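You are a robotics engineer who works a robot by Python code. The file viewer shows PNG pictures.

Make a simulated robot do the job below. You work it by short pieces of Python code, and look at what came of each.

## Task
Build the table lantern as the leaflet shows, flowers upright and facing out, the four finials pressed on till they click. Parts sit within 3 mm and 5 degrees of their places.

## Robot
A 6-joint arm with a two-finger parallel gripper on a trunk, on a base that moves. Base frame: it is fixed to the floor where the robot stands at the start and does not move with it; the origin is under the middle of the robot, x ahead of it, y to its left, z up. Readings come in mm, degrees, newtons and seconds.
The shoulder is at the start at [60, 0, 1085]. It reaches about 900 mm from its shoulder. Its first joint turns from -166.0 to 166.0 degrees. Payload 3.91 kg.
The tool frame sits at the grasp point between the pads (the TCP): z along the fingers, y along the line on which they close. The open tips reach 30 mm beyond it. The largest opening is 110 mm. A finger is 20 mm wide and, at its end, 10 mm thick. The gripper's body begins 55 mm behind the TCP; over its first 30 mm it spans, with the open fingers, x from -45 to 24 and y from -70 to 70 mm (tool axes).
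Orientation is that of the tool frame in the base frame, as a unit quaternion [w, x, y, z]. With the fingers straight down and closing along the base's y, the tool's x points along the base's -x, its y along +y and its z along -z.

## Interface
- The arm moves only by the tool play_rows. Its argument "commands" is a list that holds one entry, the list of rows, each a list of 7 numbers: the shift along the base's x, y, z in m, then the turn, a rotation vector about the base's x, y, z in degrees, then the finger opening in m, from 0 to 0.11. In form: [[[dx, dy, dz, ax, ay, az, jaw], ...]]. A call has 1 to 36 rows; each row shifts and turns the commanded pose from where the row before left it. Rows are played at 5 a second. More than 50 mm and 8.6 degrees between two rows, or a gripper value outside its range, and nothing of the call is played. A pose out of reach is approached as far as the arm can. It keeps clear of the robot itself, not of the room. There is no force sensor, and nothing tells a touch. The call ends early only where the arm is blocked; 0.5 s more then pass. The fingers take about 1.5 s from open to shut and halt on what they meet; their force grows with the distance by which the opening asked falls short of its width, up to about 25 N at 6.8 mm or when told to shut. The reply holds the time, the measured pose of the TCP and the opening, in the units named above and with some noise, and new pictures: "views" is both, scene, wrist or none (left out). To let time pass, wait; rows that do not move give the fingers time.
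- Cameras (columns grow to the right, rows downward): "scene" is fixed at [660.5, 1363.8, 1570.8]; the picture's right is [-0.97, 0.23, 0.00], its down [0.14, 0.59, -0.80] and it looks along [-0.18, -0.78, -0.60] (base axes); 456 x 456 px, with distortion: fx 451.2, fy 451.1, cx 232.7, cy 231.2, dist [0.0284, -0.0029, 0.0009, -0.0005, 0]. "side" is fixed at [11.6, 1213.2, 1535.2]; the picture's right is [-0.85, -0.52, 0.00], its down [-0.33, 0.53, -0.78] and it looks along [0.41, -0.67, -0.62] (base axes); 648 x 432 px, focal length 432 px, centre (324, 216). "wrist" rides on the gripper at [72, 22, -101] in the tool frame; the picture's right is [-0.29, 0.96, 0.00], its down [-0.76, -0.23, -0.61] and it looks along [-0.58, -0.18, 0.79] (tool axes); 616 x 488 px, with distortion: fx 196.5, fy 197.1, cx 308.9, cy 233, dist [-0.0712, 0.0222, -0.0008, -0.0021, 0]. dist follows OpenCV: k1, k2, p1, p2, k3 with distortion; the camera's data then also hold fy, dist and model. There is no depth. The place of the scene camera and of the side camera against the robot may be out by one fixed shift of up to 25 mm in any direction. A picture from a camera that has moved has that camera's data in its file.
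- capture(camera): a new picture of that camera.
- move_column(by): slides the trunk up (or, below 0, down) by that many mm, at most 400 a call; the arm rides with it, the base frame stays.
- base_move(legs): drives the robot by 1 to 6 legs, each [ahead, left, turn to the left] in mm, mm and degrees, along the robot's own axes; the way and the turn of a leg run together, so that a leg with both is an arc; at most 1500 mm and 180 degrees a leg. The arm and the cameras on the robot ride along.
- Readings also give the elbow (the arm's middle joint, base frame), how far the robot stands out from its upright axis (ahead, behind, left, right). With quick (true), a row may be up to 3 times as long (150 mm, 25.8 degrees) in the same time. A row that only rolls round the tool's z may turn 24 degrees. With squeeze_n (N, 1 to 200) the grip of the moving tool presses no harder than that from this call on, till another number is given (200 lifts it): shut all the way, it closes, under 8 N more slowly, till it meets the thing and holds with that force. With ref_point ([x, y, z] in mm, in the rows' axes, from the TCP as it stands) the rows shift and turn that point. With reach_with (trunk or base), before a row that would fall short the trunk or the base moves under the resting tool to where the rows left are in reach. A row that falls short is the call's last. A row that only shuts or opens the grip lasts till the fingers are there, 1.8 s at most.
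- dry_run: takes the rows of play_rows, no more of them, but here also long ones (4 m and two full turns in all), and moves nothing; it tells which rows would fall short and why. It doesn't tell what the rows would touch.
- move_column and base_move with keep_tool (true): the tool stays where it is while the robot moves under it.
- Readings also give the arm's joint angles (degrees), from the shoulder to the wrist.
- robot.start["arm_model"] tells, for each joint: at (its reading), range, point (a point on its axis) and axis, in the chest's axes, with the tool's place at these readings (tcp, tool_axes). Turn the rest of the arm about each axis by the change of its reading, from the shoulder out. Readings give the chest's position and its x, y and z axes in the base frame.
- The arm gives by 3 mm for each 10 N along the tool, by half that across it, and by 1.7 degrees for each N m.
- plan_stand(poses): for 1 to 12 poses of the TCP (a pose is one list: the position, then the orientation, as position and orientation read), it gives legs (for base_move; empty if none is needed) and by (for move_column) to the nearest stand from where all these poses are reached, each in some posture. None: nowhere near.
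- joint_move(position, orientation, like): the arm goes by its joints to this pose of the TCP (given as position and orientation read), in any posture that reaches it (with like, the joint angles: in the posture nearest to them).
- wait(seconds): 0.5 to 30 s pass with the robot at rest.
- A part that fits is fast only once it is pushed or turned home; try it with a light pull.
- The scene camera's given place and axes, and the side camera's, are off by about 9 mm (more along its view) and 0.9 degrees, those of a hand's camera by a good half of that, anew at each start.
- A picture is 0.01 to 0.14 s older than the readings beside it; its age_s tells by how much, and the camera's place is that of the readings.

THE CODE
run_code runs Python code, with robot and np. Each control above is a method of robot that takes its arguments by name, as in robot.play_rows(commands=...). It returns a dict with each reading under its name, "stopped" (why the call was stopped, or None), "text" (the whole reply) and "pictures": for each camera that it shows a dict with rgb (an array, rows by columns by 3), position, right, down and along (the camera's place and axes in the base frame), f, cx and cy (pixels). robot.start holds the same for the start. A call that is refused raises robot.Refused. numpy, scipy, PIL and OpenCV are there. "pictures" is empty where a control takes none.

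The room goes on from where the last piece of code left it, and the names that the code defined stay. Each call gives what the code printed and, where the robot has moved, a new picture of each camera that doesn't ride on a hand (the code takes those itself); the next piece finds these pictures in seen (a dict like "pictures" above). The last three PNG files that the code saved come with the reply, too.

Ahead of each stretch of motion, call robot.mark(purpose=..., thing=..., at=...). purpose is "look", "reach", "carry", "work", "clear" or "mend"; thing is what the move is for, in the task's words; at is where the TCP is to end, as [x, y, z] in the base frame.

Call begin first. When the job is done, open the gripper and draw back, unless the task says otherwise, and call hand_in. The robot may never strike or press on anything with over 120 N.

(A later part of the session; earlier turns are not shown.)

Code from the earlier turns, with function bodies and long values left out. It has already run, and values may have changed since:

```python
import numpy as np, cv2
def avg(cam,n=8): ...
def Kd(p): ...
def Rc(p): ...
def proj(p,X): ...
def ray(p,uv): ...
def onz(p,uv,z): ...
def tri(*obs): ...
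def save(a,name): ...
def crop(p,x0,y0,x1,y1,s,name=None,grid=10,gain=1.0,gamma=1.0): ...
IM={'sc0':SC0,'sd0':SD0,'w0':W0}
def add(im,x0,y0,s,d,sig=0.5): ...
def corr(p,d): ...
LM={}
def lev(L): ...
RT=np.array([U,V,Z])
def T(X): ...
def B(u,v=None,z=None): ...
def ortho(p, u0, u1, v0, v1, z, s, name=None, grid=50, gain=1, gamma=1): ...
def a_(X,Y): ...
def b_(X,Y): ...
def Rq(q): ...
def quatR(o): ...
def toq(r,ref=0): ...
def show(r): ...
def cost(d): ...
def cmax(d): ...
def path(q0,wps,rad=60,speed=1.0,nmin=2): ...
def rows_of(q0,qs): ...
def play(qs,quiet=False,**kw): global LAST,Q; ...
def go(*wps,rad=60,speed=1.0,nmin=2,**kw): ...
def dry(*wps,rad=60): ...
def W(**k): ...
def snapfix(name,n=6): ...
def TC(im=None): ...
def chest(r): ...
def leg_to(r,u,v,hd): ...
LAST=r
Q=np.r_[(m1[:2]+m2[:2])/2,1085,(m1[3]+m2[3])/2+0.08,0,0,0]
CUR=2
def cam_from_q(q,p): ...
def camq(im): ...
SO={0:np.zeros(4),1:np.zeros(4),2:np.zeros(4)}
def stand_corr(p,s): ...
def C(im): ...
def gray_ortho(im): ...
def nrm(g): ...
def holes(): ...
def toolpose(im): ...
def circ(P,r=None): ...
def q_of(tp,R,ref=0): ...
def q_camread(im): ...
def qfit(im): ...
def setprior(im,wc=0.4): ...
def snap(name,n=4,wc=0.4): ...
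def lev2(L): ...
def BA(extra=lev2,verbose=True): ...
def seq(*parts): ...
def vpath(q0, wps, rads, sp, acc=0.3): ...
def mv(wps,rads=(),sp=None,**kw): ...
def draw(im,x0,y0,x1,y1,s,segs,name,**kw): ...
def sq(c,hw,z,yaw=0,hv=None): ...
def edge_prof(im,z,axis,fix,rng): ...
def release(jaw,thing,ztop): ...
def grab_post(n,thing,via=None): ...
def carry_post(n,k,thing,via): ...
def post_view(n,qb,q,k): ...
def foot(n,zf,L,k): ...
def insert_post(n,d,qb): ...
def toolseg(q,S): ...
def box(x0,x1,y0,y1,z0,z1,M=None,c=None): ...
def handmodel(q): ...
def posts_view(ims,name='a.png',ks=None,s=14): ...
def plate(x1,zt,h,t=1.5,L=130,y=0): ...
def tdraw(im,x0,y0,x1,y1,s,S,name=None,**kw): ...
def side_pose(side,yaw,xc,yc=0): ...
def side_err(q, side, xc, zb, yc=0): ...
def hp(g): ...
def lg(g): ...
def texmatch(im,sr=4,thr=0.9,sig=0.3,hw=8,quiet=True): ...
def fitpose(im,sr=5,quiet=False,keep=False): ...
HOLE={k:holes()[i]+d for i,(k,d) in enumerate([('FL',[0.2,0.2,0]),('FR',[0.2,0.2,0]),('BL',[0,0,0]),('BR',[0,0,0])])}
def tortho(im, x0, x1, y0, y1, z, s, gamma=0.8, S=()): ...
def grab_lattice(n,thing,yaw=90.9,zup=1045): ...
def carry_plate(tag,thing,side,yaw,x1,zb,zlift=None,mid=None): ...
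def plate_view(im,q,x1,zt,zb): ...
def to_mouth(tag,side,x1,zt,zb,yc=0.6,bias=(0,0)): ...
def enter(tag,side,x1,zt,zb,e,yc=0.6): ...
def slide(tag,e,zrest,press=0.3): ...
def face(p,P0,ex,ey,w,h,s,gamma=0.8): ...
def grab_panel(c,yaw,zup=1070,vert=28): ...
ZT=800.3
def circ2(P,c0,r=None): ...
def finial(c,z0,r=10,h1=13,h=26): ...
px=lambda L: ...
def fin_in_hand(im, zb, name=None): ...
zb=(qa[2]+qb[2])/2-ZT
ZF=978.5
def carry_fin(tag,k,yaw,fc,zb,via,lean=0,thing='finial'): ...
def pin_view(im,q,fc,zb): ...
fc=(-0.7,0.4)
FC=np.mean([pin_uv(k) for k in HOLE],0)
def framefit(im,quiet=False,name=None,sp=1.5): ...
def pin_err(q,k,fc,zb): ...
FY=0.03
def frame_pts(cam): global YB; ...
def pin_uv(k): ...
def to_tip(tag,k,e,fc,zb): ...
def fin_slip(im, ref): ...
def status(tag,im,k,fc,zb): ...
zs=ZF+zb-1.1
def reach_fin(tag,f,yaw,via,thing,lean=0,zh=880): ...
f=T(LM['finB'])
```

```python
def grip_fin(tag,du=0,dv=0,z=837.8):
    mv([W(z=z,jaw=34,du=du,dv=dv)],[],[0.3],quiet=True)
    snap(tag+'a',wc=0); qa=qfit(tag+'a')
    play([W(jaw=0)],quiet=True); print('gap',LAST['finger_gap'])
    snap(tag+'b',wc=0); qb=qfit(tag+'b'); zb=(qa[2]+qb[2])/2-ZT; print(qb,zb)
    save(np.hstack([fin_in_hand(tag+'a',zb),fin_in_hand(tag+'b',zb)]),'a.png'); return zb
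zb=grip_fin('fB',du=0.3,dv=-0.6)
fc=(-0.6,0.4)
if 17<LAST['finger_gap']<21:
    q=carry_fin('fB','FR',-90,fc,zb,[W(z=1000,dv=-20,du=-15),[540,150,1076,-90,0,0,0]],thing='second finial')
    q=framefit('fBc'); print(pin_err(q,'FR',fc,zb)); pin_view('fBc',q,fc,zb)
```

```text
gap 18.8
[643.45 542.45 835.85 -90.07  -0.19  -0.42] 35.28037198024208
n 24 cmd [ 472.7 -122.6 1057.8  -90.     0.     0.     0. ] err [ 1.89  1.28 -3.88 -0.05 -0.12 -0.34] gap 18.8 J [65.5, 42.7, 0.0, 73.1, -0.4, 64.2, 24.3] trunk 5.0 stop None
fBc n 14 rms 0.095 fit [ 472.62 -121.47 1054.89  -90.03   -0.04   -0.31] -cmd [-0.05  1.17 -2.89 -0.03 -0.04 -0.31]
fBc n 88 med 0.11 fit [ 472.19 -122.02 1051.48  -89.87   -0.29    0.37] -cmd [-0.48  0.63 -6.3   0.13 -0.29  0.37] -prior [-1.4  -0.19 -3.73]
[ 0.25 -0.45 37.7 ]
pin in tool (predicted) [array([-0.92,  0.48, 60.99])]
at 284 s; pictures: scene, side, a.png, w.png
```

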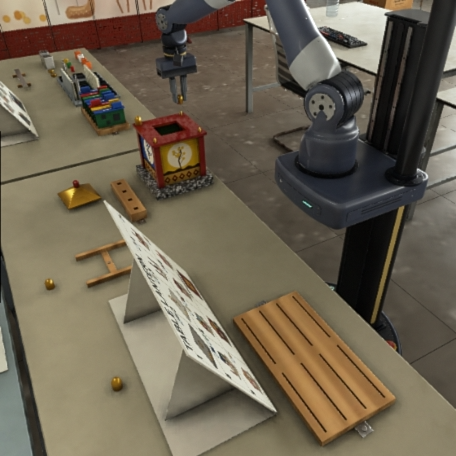

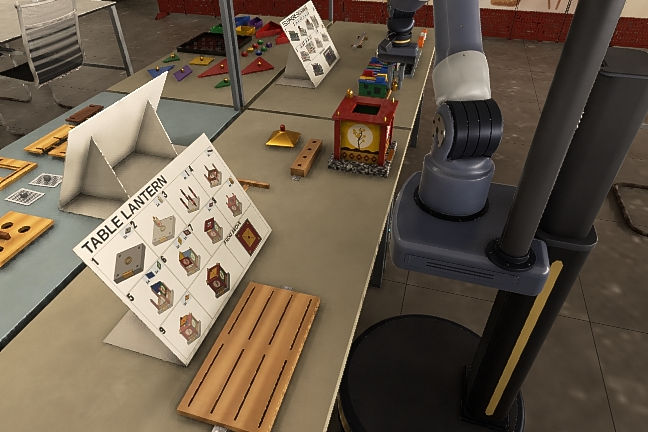

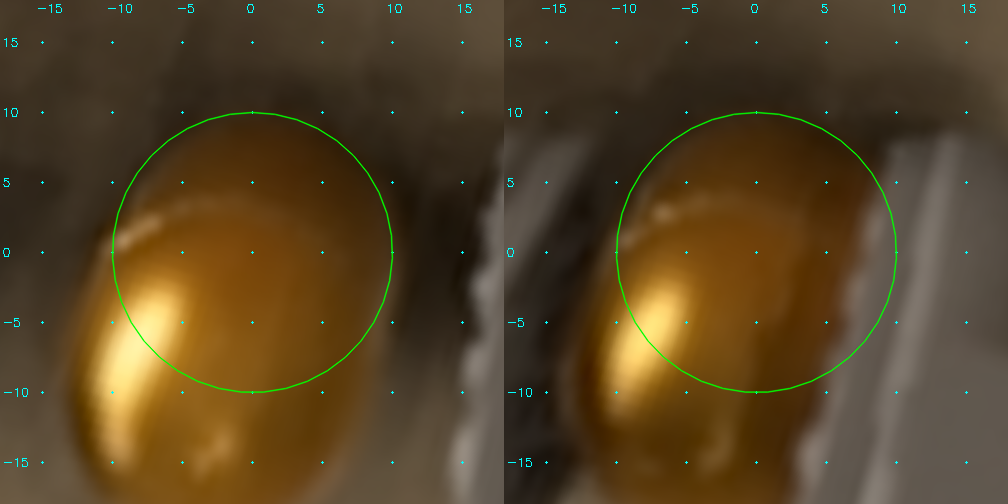

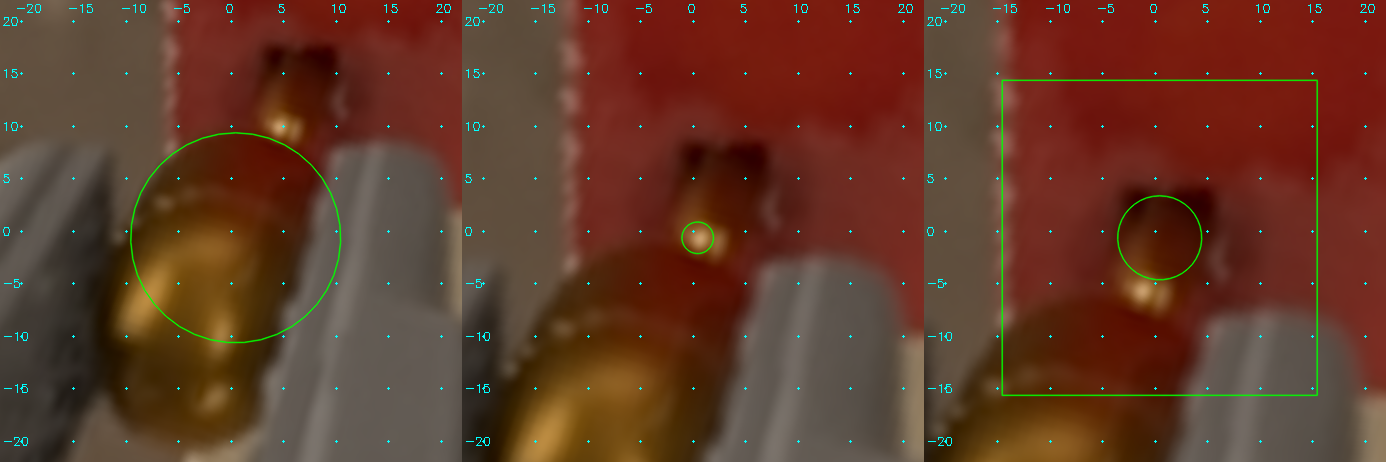

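```python
q=framefit('fBc',name='a.png')
q=fitpose('fBc')
S=[sq(FC,85,ZF,FY),sq(FC,40,ZF,FY)]+[sq(pin_uv(k),4.5,ZF,FY) for k in HOLE]
draw('fBc',220,0,616,270,3.6,S,'w.png',grid=0)
snapfix('fB',8)
a=[draw(i,125,100,215,190,7.5,[sq(FC,85,ZF,FY)],None,gamma=.8,grid=0) for i in ['scFf','scfB']]
b=[draw(i,320,85,410,175,7.5,[sq(FC,85,ZF,FY)],None,gamma=.8,grid=0) for i in ['sdFf','sdfB']]
save(np.vstack([np.hstack(a),np.hstack(b)]),'b.png')
```

```text
fBc n 88 med 0.11 fit [ 472.19 -122.02 1051.48  -89.87   -0.29    0.37] -cmd [-0.48  0.63 -6.3   0.13 -0.29  0.37] -prior [-1.4  -0.19 -3.73]
fBc n 14 rms 0.095 fit [ 472.61 -121.47 1054.89  -90.03   -0.04   -0.31] -cmd [-0.05  1.17 -2.9  -0.03 -0.04 -0.31]
at 284 s; pictures: a.png, w.png, b.png
```

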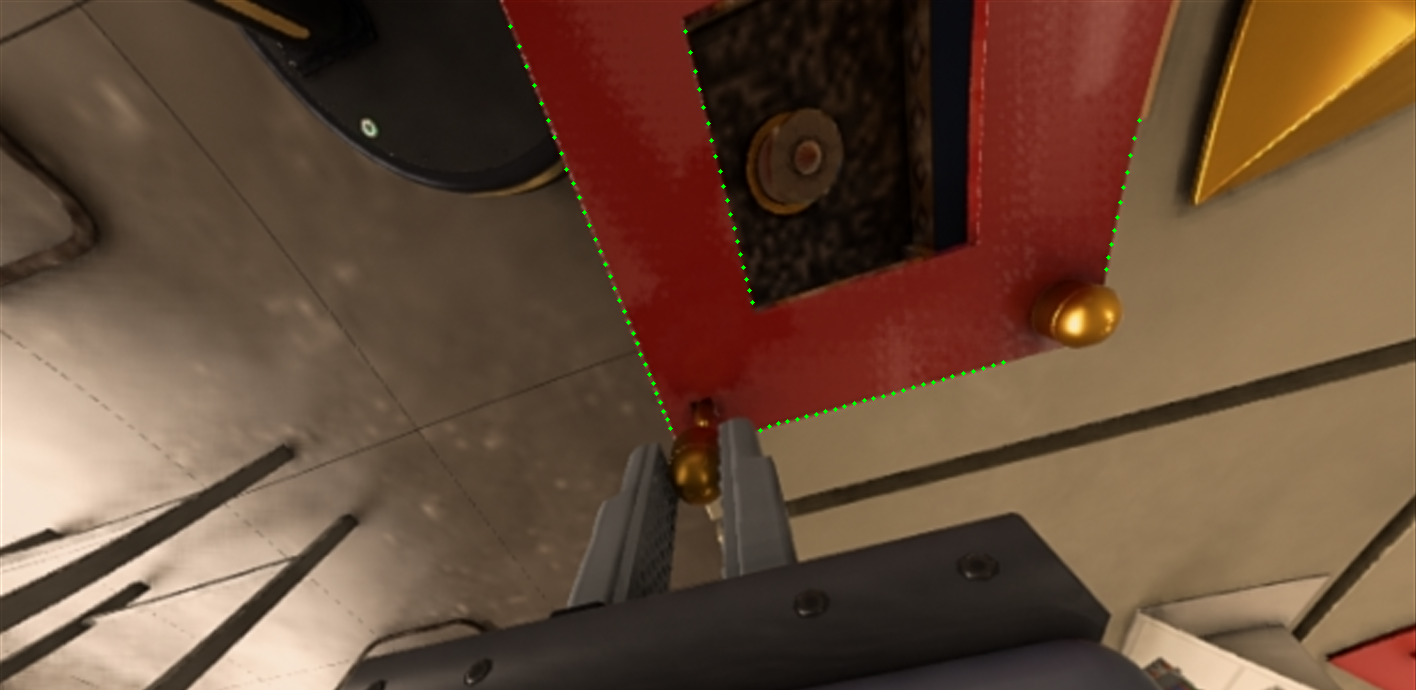

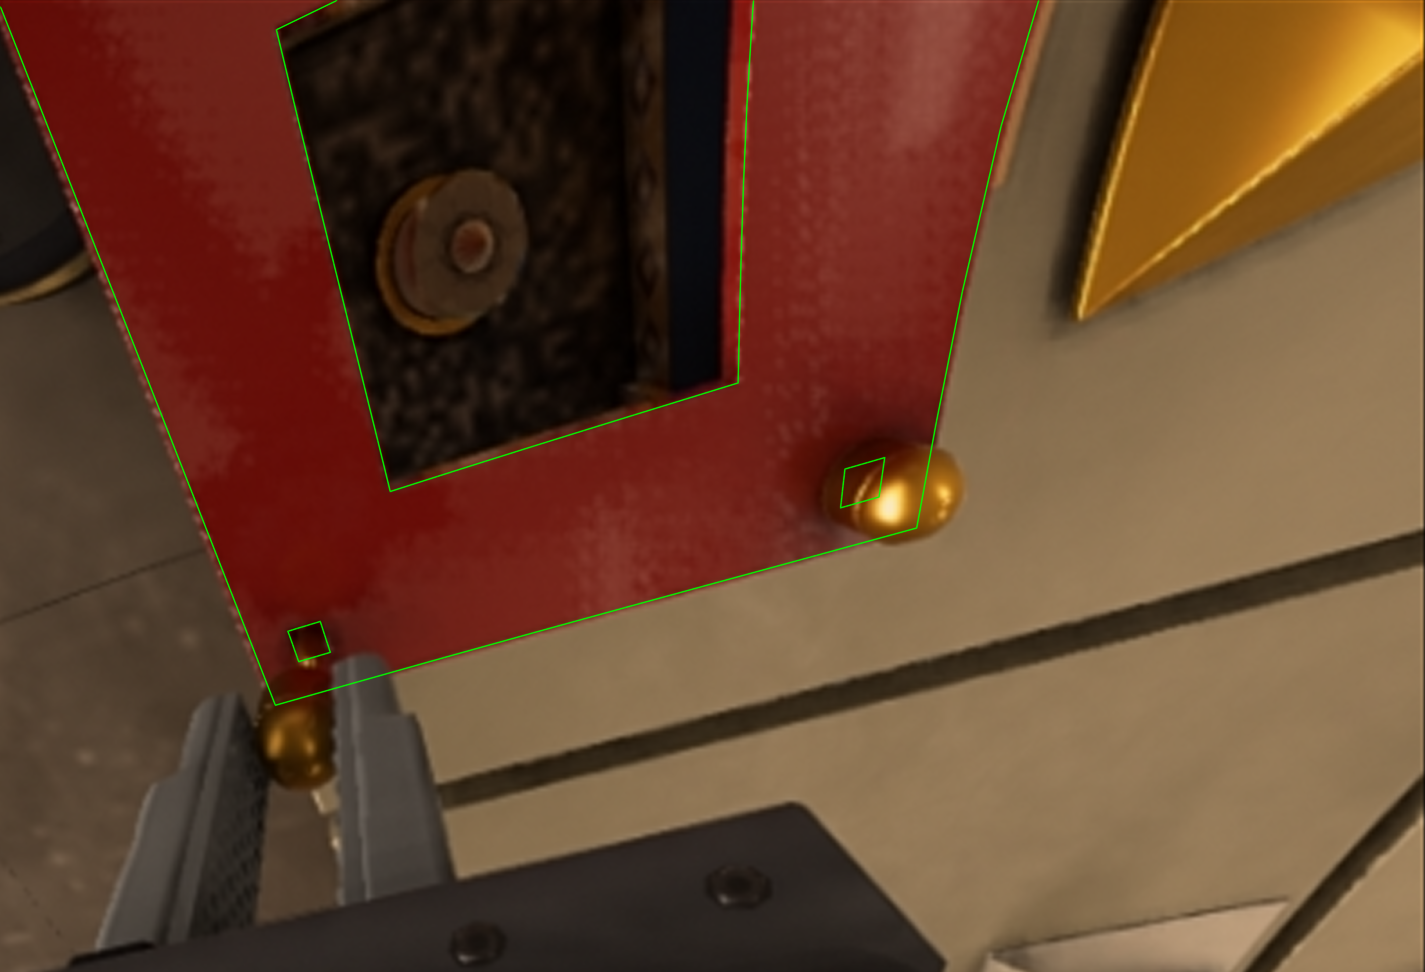

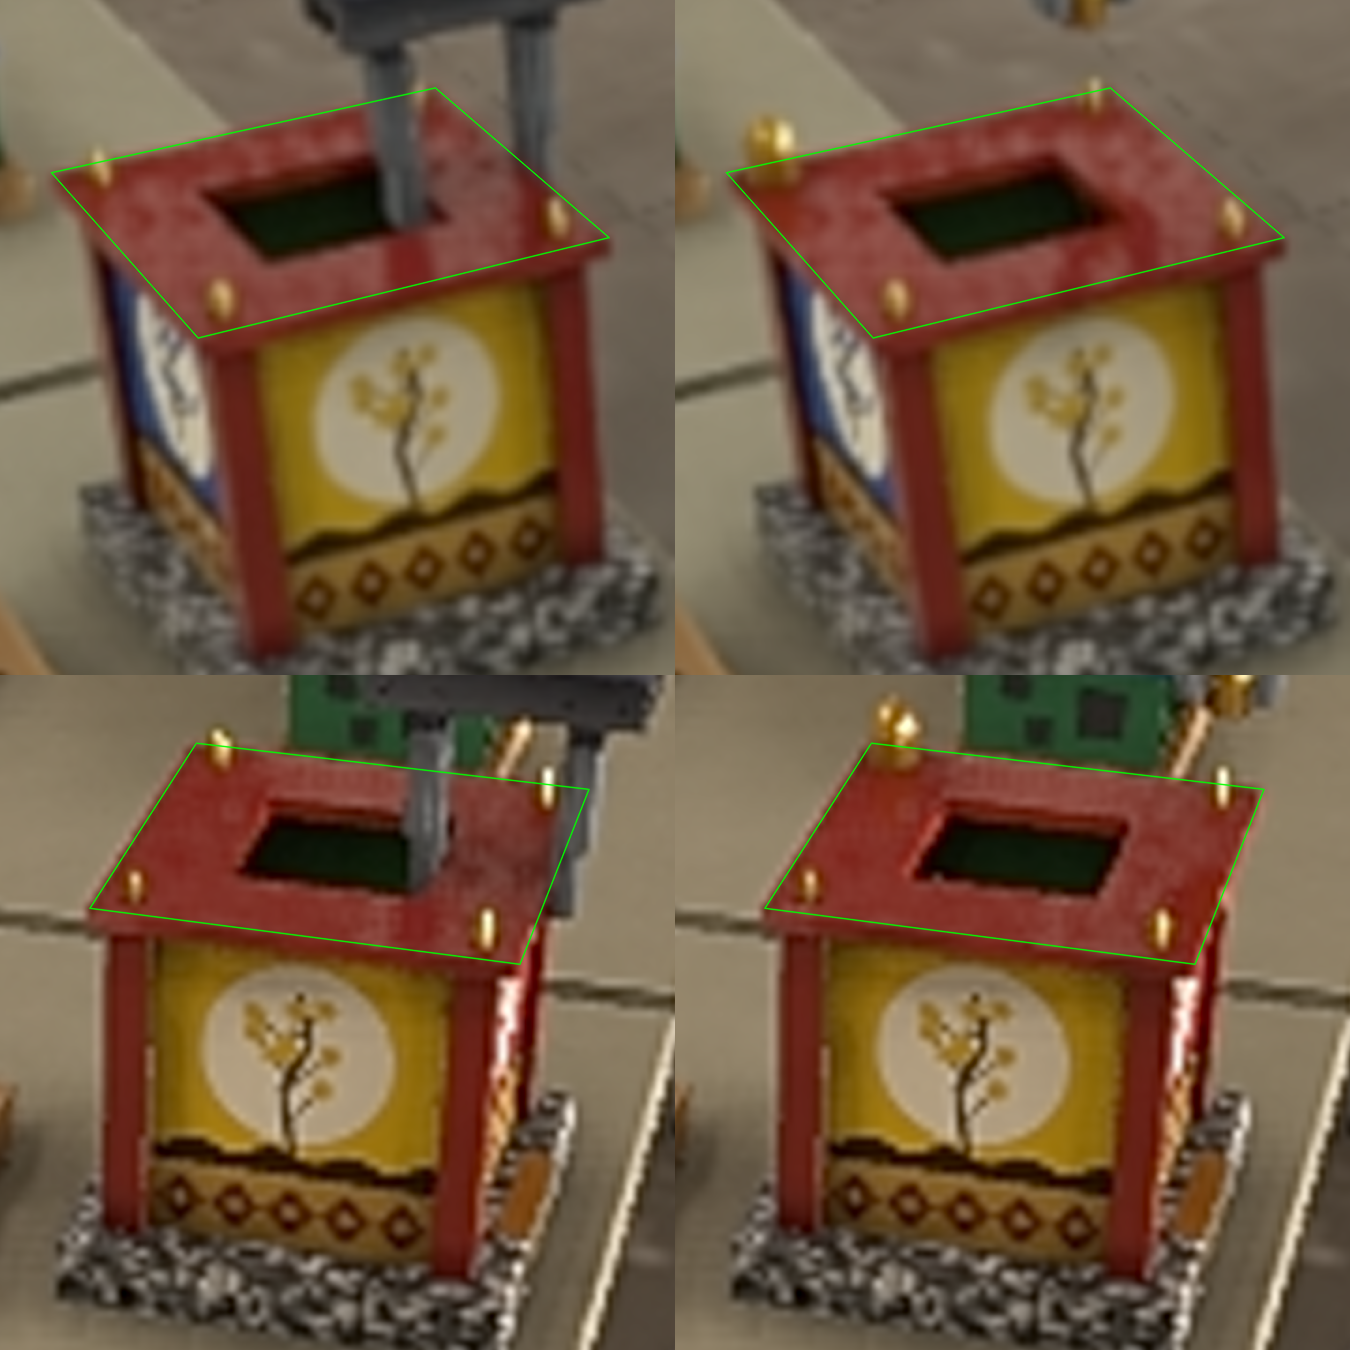

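```python
import inspect
def frame_pts(cam):
    a=np.radians(FY); R2=np.array([[np.cos(a),-np.sin(a)],[np.sin(a),np.cos(a)]]); c=R2.T@(cam[:2]-FC); P=[];N=[]
    for hw,sg in ((85.9,1),(40,-1)):
        for ax in (0,1):
            for s in (-1,1):
                n=np.zeros(2); n[ax]=s*sg
                wall=(c[ax]-s*hw)*n[ax]>0
                if wall and sg<0: continue
                for t in np.arange(-hw+4,hw-3,4.):
                    p=np.zeros(2); p[ax]=s*hw; p[1-ax]=t
                    P.append([*(FC+R2@p),ZF-8*wall]); N.append([*(R2@n),0])
    return B(np.array(P)),B(np.array(N))
for i in ['fAc','fAd','fAf','fAr']: print(pin_err(framefit(i),'BR',(-0.7,0.4),34.65))
fc=(-0.3,0.4)
q=framefit('fBc'); e=pin_err(q,'FR',fc,zb); print(e)
q,e=to_tip('fB','FR',e,fc,zb); pin_view('fBd',q,fc,zb)
```

```text
fAc n 119 med 0.1 fit [ 614.35 -120.64 1056.71  -89.85    0.04   -0.09] -cmd [ 1.78  1.11 -0.44  0.15  0.04 -0.09] -prior [0.78 0.1  1.33]
[-1.63 -1.85 43.56]
fAd n 106 med 0.12 fit [ 612.99 -120.37 1030.43  -89.91    0.07   -0.16] -cmd [ 0.98  2.44 -0.84  0.09  0.07 -0.16] -prior [0.29 0.34 0.93]
[-0.22 -2.14 17.28]
fAf n 96 med 0.12 fit [ 613.43 -121.88 1014.01  -89.89   -0.08   -0.15] -cmd [ 0.73  1.92  2.04  0.11 -0.08 -0.15] -prior [-0.36 -0.04  1.89]
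[-0.67 -0.54  0.86]
fAr n 92 med 0.11 fit [ 613.41 -122.08 1014.31  -89.86   -0.1     0.03] -cmd [ 0.71  1.72  1.81  0.14 -0.1   0.03] -prior [-0.95  1.18  2.22]
[-0.77 -0.32  1.16]
fBc n 87 med 0.11 fit [ 472.69 -122.01 1054.39  -89.95   -0.11   -0.2 ] -cmd [ 0.03  0.63 -3.39  0.05 -0.11 -0.2 ] -prior [-0.89 -0.18 -0.82]
[ 0.09 -0.86 40.61]
fBd n 87 med 0.1 fit [ 473.31 -122.46 1030.83  -89.98   -0.17   -0.23] -cmd [ 0.58  0.7  -1.34  0.02 -0.17 -0.23] -prior [ 0.06 -0.13  0.29]
at tip [-0.5  -0.38 17.05]
pin in tool (predicted) [array([-0.66, -0.08, 40.33])]
at 285 s; pictures: scene, side, w.png
```

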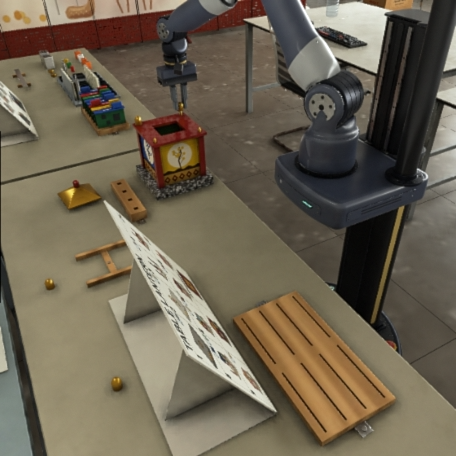

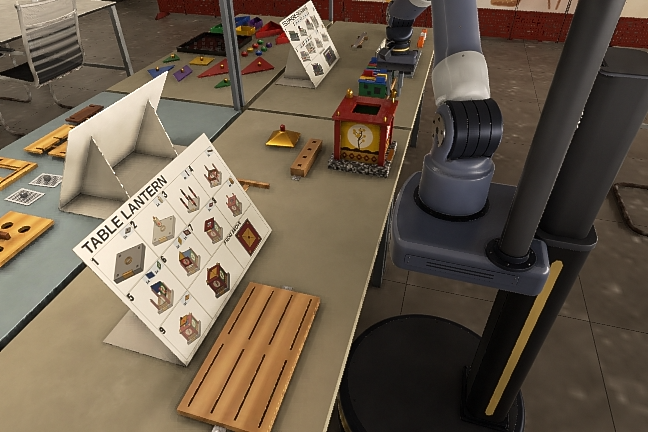

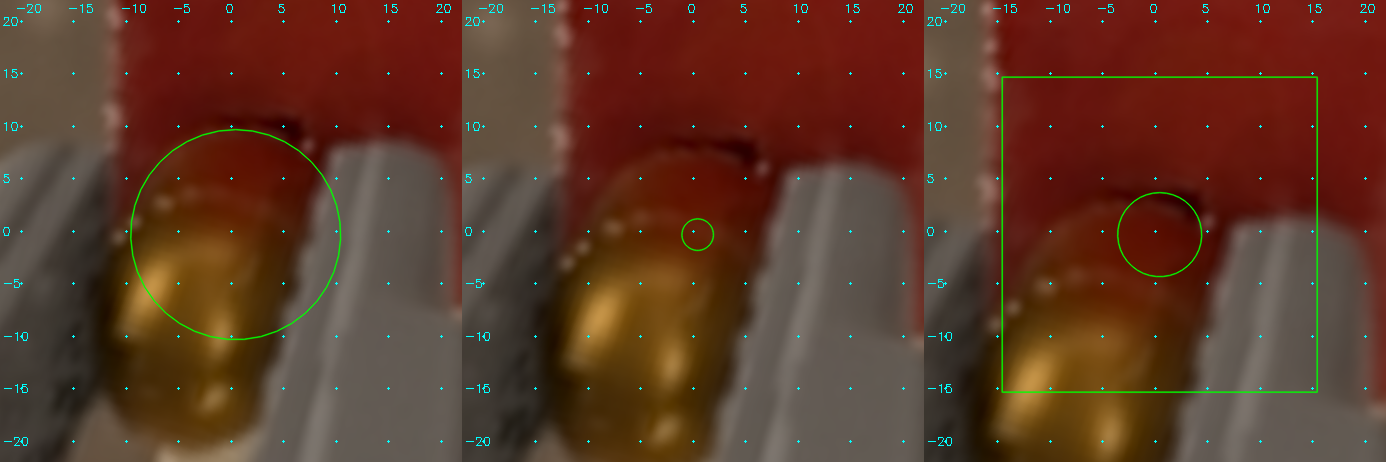

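```python
import inspect
robot.mark(purpose='work',thing='finial (press on front right pin)',at=B(Q[0]-.4,Q[1]-.3,1013).tolist())
k=dict(du=-0.4,dv=-0.3)
play([W(z=z,**k) for z in (1030,1027.5,1025,1022.5,1020.5)])
q,e=status('fB','fBe','FR',fc,zb)
```

```text
n 5 cmd [ 472.3 -123.5 1020.5  -90.     0.     0.     0. ] err [ 1.21  0.2  -3.5  -0.05 -0.12 -0.34] gap 18.8 J [65.5, 45.9, 0.0, 74.7, -0.4, 59.4, 24.3] trunk 5.0 stop None
fBe cmd z 1020.5 fit-cmd [ 1.17  1.25 -2.01  0.06 -0.3  -0.35] read z-cmd -3.8 err/gap [-0.61 -0.55  4.71] slip (np.float64(0.2), np.float64(-0.12), 0.97) jaw 18.8
at 287 s; pictures: scene, side
```

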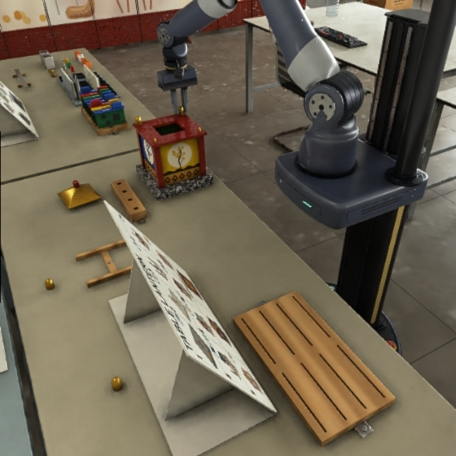

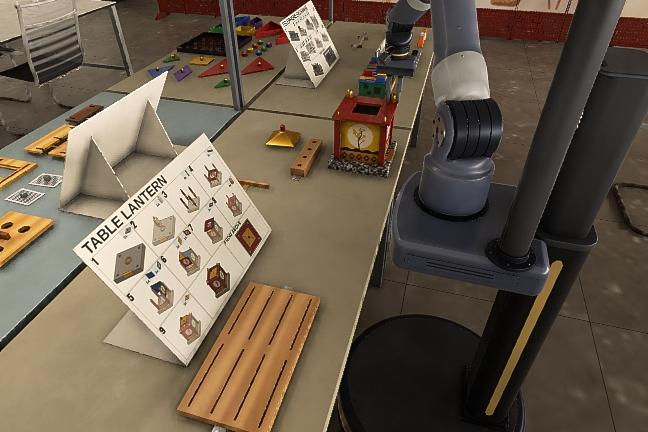

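```python
play([W(z=z) for z in (1018,1015.5,1013,1010.5,1008.5,1008.5)])
q,e=status('fB','fBf','FR',fc,zb)
```

```text
n 6 cmd [ 472.3 -123.5 1008.5  -90.     0.     0.     0. ] err [ 1.82 -1.    4.4  -0.14 -0.16 -0.02] gap 18.9 J [65.6, 46.6, 0.0, 74.4, -0.1, 58.8, 24.1] trunk 5.0 stop None
fBf cmd z 1008.5 fit-cmd [ 1.12  0.28  5.43 -0.17 -0.29  0.04] read z-cmd 4.11 err/gap [-0.79  0.42  0.16] slip (np.float64(2.42), np.float64(-0.25), 0.94) jaw 18.9
at 288 s; pictures: scene, side
```

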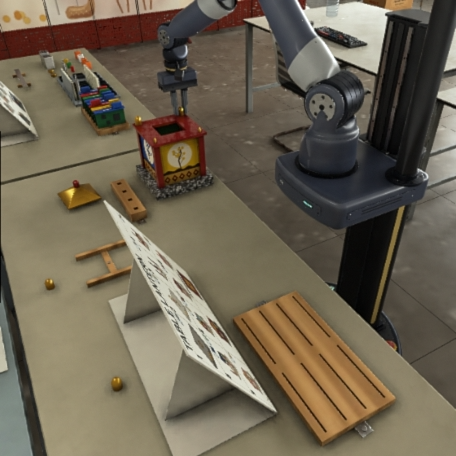

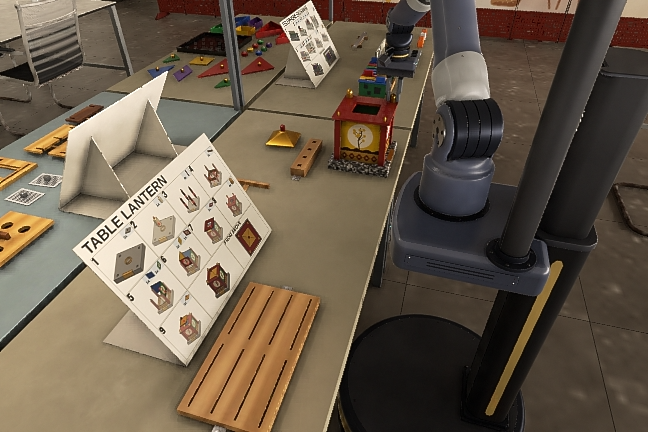

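```python
save(np.hstack([crop(IM[i],250,170,370,330,4,None,grid=0) for i in ('fBd','fBe','fBf')]),'w.png')
print([k for k in IM if k.startswith('fA')])
for i in [k for k in IM if k.startswith('fA')]:
    try: print(i,IM[i]['cmd'][2].round(1),IM[i]['q'][2].round(1),fin_slip(i,'fAd'))
    except Exception as ex: print(i,ex)
```

```text
['fAh', 'fAa', 'fAb', 'fAc', 'fAd', 'fAe', 'fAf', 'fAg', 'fAp', 'fAq', 'fAr']
fAh 880.0 877.4 (np.float64(-5.65), np.float64(0.88), 0.17)
fAa 837.3 835.0 (np.float64(3.43), np.float64(-1.5), 0.45)
fAb 837.3 834.9 (np.float64(1.41), np.float64(-0.25), 0.53)
fAc 1057.2 1055.4 (np.float64(0.0), np.float64(0.0), 0.95)
fAd 1031.3 1029.5 (np.float64(0.0), np.float64(0.0), 1.0)
fAe 1021.3 1019.3 (np.float64(0.0), np.float64(0.0), 0.99)
fAf 1012.0 1012.1 (np.float64(0.0), np.float64(0.0), 0.98)
fAg 1007.5 1012.1 (np.float64(0.2), np.float64(0.0), 0.99)
fAp 1017.6 1012.8 (np.float64(0.2), np.float64(0.12), 0.96)
fAq 1019.1 1015.2 (np.float64(0.2), np.float64(0.0), 0.99)
fAr 1012.5 1012.1 (np.float64(0.2), np.float64(0.0), 0.98)
at 288 s; pictures: w.png
```

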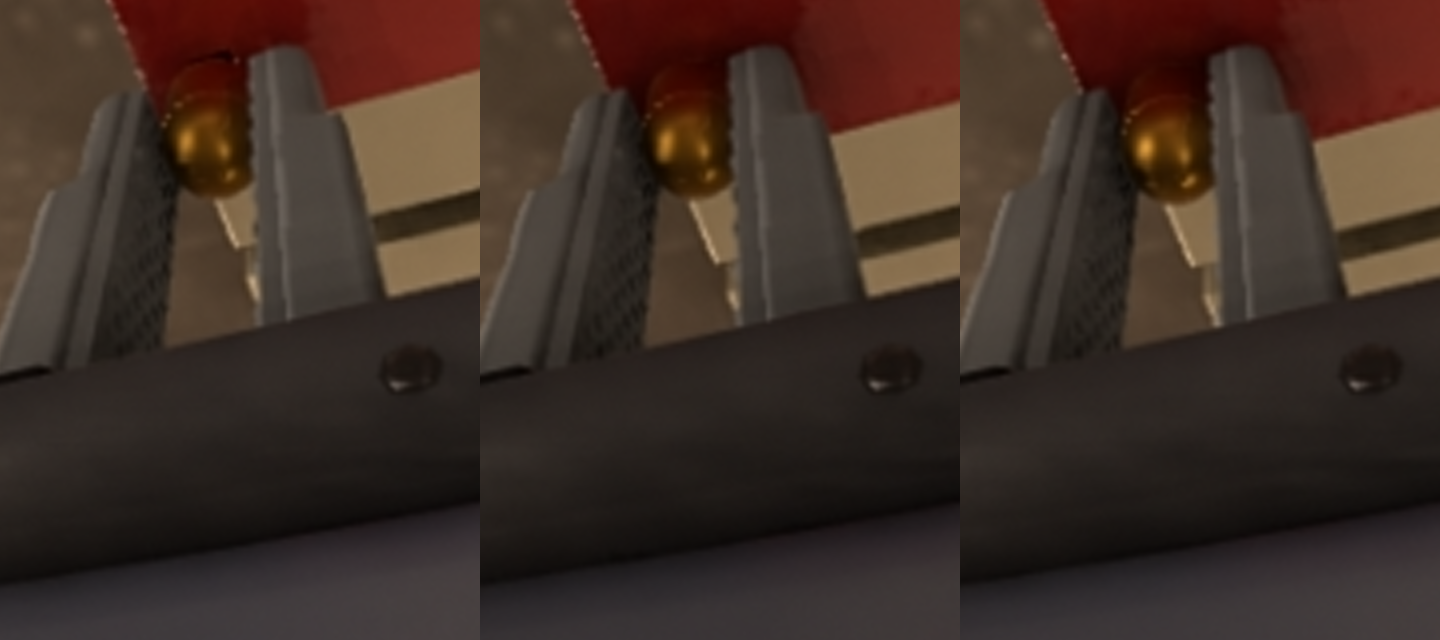

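```python
for i in ('fAf','fAg','fAq','fAr'):
    qq=qfit(i); print(i,qq[2].round(2))
robot.mark(purpose='work',thing='finial (light pull to check the click)',at=B(Q[0],Q[1],1016).tolist())
play([W(z=z) for z in (1012,1015.5,1018,1020,1020)])
q,e=status('fB','fBp','FR',fc,zb)
save(np.hstack([crop(IM[i],250,170,370,330,4,None,grid=0) for i in ('fBe','fBf','fBp')]),'w.png')
```

```text
fAf 1014.01
fAg 1011.56
fAq 1011.74
fAr 1014.31
n 5 cmd [ 472.3 -123.5 1020.   -90.     0.     0.     0. ] err [ 1.27  0.8  -4.4  -0.05  0.16  0.02] gap 18.8 J [65.7, 46.1, 0.0, 74.6, 0.0, 59.4, 23.9] trunk 5.0 stop None
fBp cmd z 1020.0 fit-cmd [-0.05  0.52 -5.99  0.17 -0.26  0.9 ] read z-cmd -4.78 err/gap [-0.16  0.15  0.25] slip (np.float64(2.42), np.float64(-0.25), 0.95) jaw 18.8
at 289 s; pictures: scene, side, w.png
```

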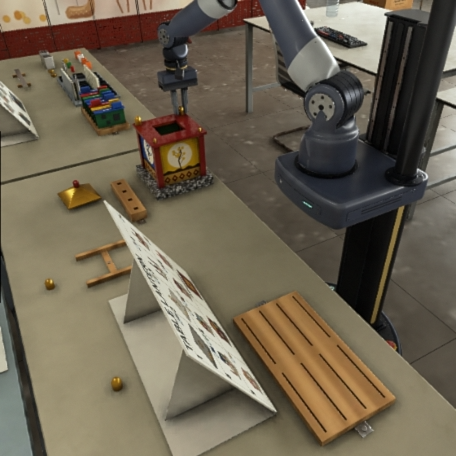

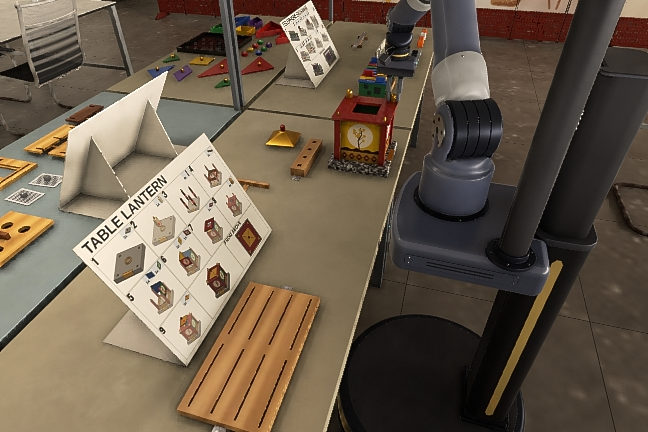

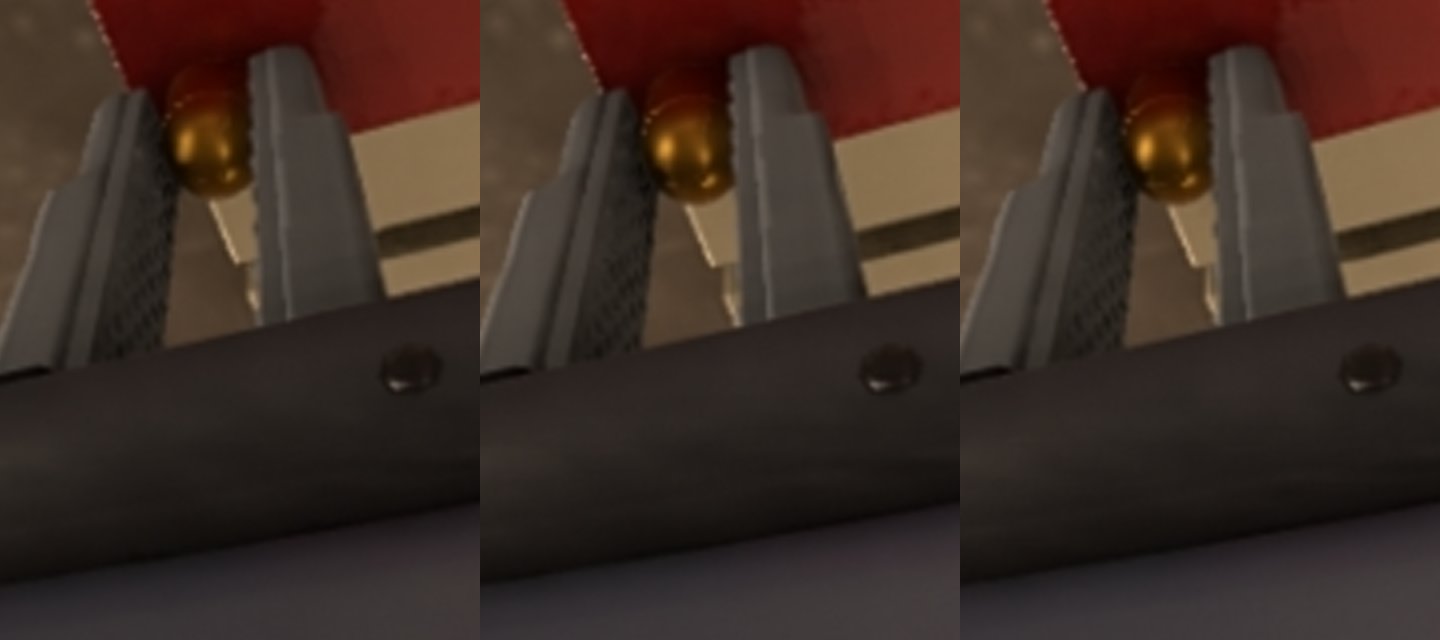

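```python
snap('fBq',n=12,wc=0); q=framefit('fBq'); print(pin_err(q,'FR',fc,zb))
for i in ('fAd','fAg','fAq','fAr','fBd','fBe','fBf','fBq'):
    qq=framefit(i,quiet=True); k='BR' if i[1]=='A' else 'FR'; R=RT@Rq(qq)
    print(i,'seat in tool',(R.T@(np.r_[pin_uv(k),ZF]-qq[:3])).round(2),qq[3:].round(2))
g=lambda i:(255*(crop(IM[i],278,176,326,230,7,None,grid=0)/255.)**0.6).astype(np.uint8)
save(np.vstack([np.hstack([g(i) for i in ('fAd','fAe','fAg','fAq')]),np.hstack([g(i) for i in ('fBd','fBe','fBf','fBq')])]),'w.png')
```

```text
fBq n 75 med 0.11 fit [ 472.26 -122.9  1014.06  -89.86   -0.27    0.88] -cmd [-0.07  0.55 -5.94  0.14 -0.27  0.88] -prior [-0.89 -0.19 -1.16]
[-0.13  0.13  0.29]
fAd seat in tool [-2.87  0.22 51.92] [-89.91   0.07  -0.16]
fAg seat in tool [-1.29 -0.4  35.68] [-89.9   -0.19   0.08]
fAq seat in tool [-1.16 -0.48 35.86] [-89.75   0.65  -0.16]
fAr seat in tool [-1.02 -0.37 35.81] [-89.86  -0.1    0.03]
fBd seat in tool [-0.63 -0.03 52.33] [-89.98  -0.17  -0.23]
fBe seat in tool [-0.82 -0.19 39.99] [-89.94  -0.3   -0.35]
fBf seat in tool [ 0.12 -0.4  35.43] [-90.17  -0.29   0.04]
fBq seat in tool [-0.17  0.27 35.57] [-89.86  -0.27   0.88]
at 289 s; pictures: w.png
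```

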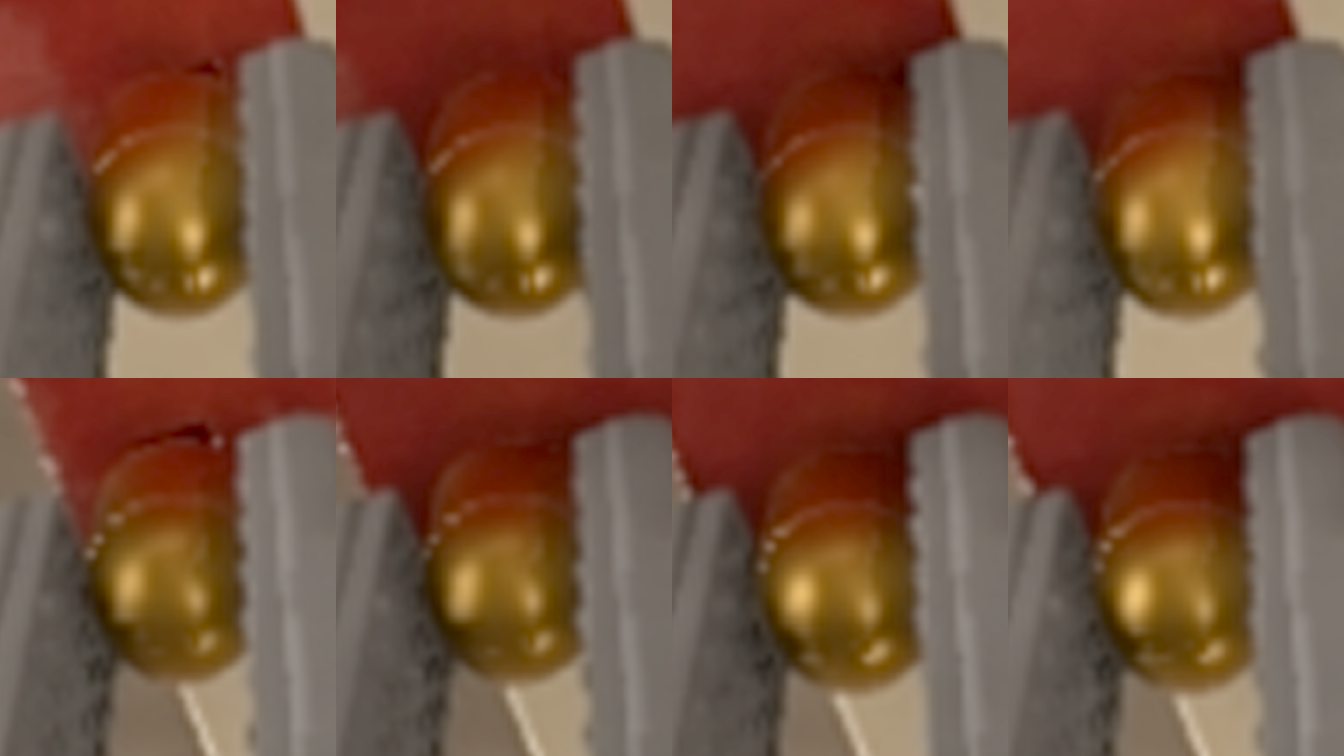

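```python
play([W(z=z) for z in (1017,1014.5,1013)])
q,e=status('fB','fBr','FR',fc,zb)
release(34,'finial',1075)
snap('fBs',wc=0); q=framefit('fBs')
save(crop(IM['fBs'],0,0,616,300,2.2,None,grid=0),'w.png')
```

```text
n 3 cmd [ 472.3 -123.5 1013.   -90.     0.     0.     0. ] err [ 1.33  0.27  1.2  -0.05  0.23  0.11] gap 18.8 J [65.7, 46.6, 0.0, 74.4, 0.1, 59.2, 23.9] trunk 5.0 stop None
fBr cmd z 1013.0 fit-cmd [0.43 0.1  0.9  0.03 0.1  0.1 ] read z-cmd 0.78 err/gap [-0.15  0.36  0.12] slip (np.float64(2.42), np.float64(-0.12), 0.94) jaw 18.8
fBs n 71 med 0.1 fit [ 472.8  -123.3  1010.71  -90.04    0.13    0.  ] -cmd [ 0.48  0.16 -2.29 -0.04  0.13  0.  ] -prior [-0.85 -0.32  1.07]
at 290 s; pictures: scene, side, w.png
```

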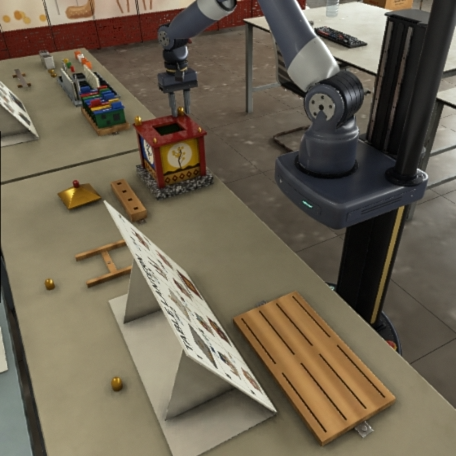

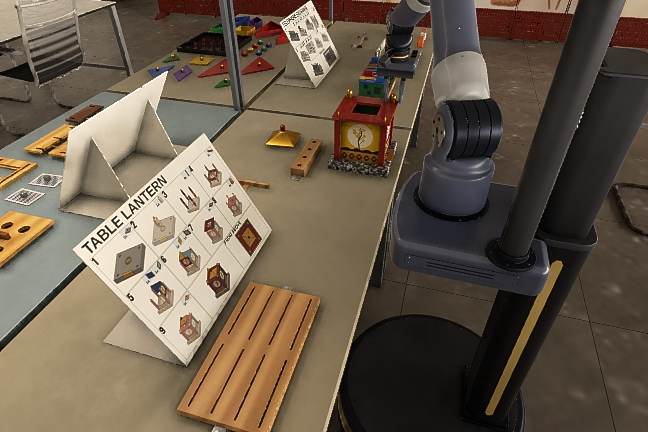

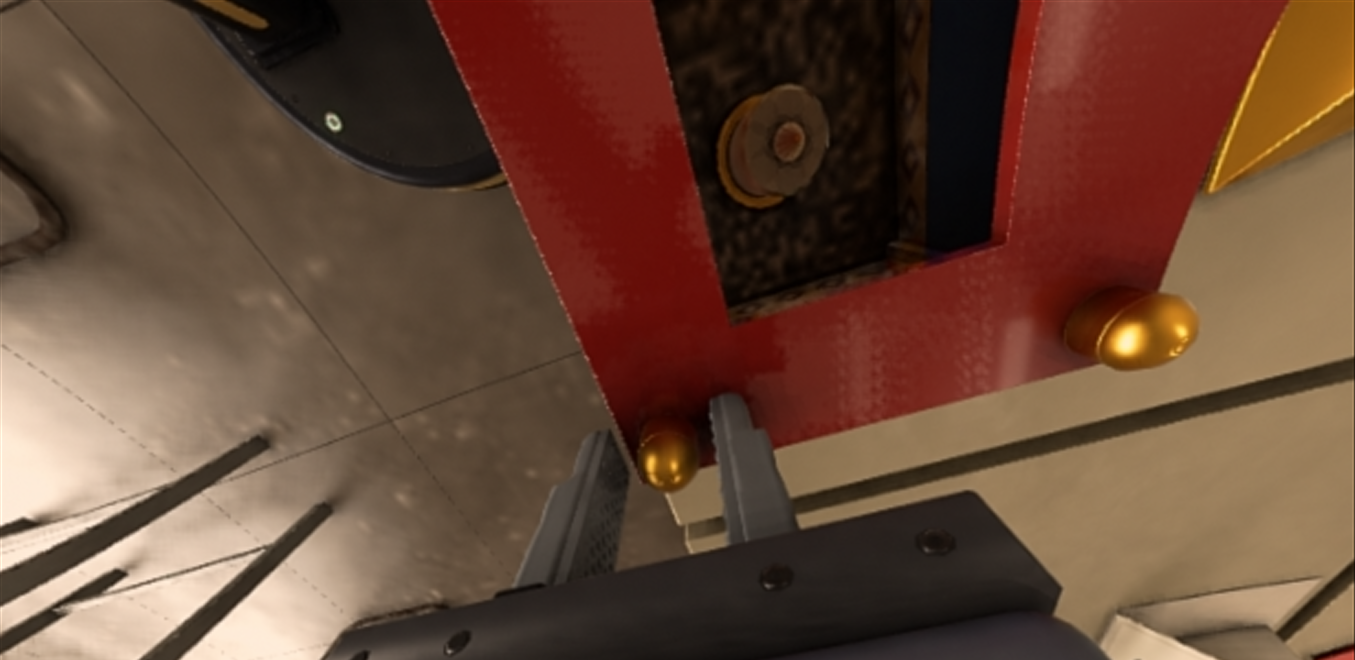

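```python
snapfix('f3')
print({k:T(v).round(1) for k,v in LM.items() if k.startswith(('fin','cap','knob'))})
print([k for k in IM if k.startswith('sc')])
ks=[k for k in IM if k.startswith('sc')]
a=ks[0]
save(np.vstack([np.hstack([crop(IM[i],x-22,y-22,x+22,y+22,8,None,grid=0) for x,y in ((49,284),(117,383),(78,195))]) for i in (a,'scf3')]),'w.png')
print(LAST['text'])
print(robot.start['arm_model'])
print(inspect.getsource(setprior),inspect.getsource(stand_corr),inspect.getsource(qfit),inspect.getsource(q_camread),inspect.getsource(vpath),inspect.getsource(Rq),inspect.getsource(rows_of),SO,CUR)
```

```text
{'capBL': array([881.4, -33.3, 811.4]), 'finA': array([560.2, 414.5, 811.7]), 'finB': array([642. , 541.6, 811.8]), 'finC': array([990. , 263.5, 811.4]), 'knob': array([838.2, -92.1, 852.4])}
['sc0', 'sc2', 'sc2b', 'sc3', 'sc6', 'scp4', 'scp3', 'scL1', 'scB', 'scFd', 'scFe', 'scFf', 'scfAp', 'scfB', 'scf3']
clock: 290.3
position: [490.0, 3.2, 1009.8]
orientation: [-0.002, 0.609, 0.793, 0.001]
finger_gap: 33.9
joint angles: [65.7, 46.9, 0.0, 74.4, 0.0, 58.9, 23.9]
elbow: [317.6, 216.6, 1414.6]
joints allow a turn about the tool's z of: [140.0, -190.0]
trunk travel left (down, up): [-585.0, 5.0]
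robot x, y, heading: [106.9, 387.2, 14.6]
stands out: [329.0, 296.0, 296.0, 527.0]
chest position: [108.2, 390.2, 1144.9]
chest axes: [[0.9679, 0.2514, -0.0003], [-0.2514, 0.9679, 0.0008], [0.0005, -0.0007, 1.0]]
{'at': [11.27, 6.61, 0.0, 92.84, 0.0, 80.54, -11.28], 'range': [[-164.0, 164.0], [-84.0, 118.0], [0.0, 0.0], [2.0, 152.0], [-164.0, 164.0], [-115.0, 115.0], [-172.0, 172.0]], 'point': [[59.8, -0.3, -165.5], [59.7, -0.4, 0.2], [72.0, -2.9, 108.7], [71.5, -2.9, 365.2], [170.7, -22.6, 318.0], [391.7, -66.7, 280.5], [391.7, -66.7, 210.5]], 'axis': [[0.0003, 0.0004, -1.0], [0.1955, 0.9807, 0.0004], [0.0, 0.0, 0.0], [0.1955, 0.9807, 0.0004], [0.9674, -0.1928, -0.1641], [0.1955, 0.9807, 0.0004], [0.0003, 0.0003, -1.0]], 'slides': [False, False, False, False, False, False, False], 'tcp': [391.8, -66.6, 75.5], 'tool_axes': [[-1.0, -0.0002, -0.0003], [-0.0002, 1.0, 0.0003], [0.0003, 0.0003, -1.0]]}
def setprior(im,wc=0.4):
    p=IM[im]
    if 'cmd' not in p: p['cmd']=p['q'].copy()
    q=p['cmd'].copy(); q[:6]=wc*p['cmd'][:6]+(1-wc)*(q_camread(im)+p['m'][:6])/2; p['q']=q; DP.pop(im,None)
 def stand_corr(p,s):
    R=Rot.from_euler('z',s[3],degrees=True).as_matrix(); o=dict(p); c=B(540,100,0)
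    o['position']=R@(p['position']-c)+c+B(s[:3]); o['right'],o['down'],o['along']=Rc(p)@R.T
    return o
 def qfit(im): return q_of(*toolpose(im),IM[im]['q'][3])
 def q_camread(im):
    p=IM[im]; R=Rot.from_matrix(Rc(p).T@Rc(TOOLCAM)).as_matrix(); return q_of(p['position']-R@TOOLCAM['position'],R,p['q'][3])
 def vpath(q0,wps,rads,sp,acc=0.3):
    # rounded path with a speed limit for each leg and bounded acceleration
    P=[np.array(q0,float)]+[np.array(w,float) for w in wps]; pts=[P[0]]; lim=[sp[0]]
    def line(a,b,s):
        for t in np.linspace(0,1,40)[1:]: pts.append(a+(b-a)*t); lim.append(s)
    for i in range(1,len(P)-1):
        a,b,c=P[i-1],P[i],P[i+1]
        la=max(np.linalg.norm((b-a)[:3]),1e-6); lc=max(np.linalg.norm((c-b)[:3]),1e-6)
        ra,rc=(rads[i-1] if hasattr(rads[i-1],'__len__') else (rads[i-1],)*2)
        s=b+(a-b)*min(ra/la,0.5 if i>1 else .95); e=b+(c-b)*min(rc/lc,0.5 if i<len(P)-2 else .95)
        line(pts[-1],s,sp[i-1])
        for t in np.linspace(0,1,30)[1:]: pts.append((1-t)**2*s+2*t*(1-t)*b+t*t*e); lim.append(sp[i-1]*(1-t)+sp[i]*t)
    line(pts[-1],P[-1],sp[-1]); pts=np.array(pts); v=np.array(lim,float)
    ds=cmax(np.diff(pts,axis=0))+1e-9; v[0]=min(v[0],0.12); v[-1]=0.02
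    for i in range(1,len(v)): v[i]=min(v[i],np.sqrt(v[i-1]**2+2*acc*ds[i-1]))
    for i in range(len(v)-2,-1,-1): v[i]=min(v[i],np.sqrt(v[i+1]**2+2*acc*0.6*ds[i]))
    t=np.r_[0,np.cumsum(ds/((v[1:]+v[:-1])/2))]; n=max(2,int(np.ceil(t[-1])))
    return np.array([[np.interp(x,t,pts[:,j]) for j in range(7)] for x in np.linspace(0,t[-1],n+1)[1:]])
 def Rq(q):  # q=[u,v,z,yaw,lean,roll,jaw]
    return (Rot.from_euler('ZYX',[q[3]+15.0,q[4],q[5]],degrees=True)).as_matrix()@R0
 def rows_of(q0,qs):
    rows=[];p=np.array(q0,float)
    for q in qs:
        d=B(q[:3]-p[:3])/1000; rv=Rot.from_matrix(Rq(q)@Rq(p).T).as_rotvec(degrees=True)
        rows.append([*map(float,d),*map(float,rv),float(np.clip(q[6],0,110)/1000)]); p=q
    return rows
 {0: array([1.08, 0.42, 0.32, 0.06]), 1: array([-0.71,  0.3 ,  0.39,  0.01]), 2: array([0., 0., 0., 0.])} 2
at 290 s; pictures: w.png
```

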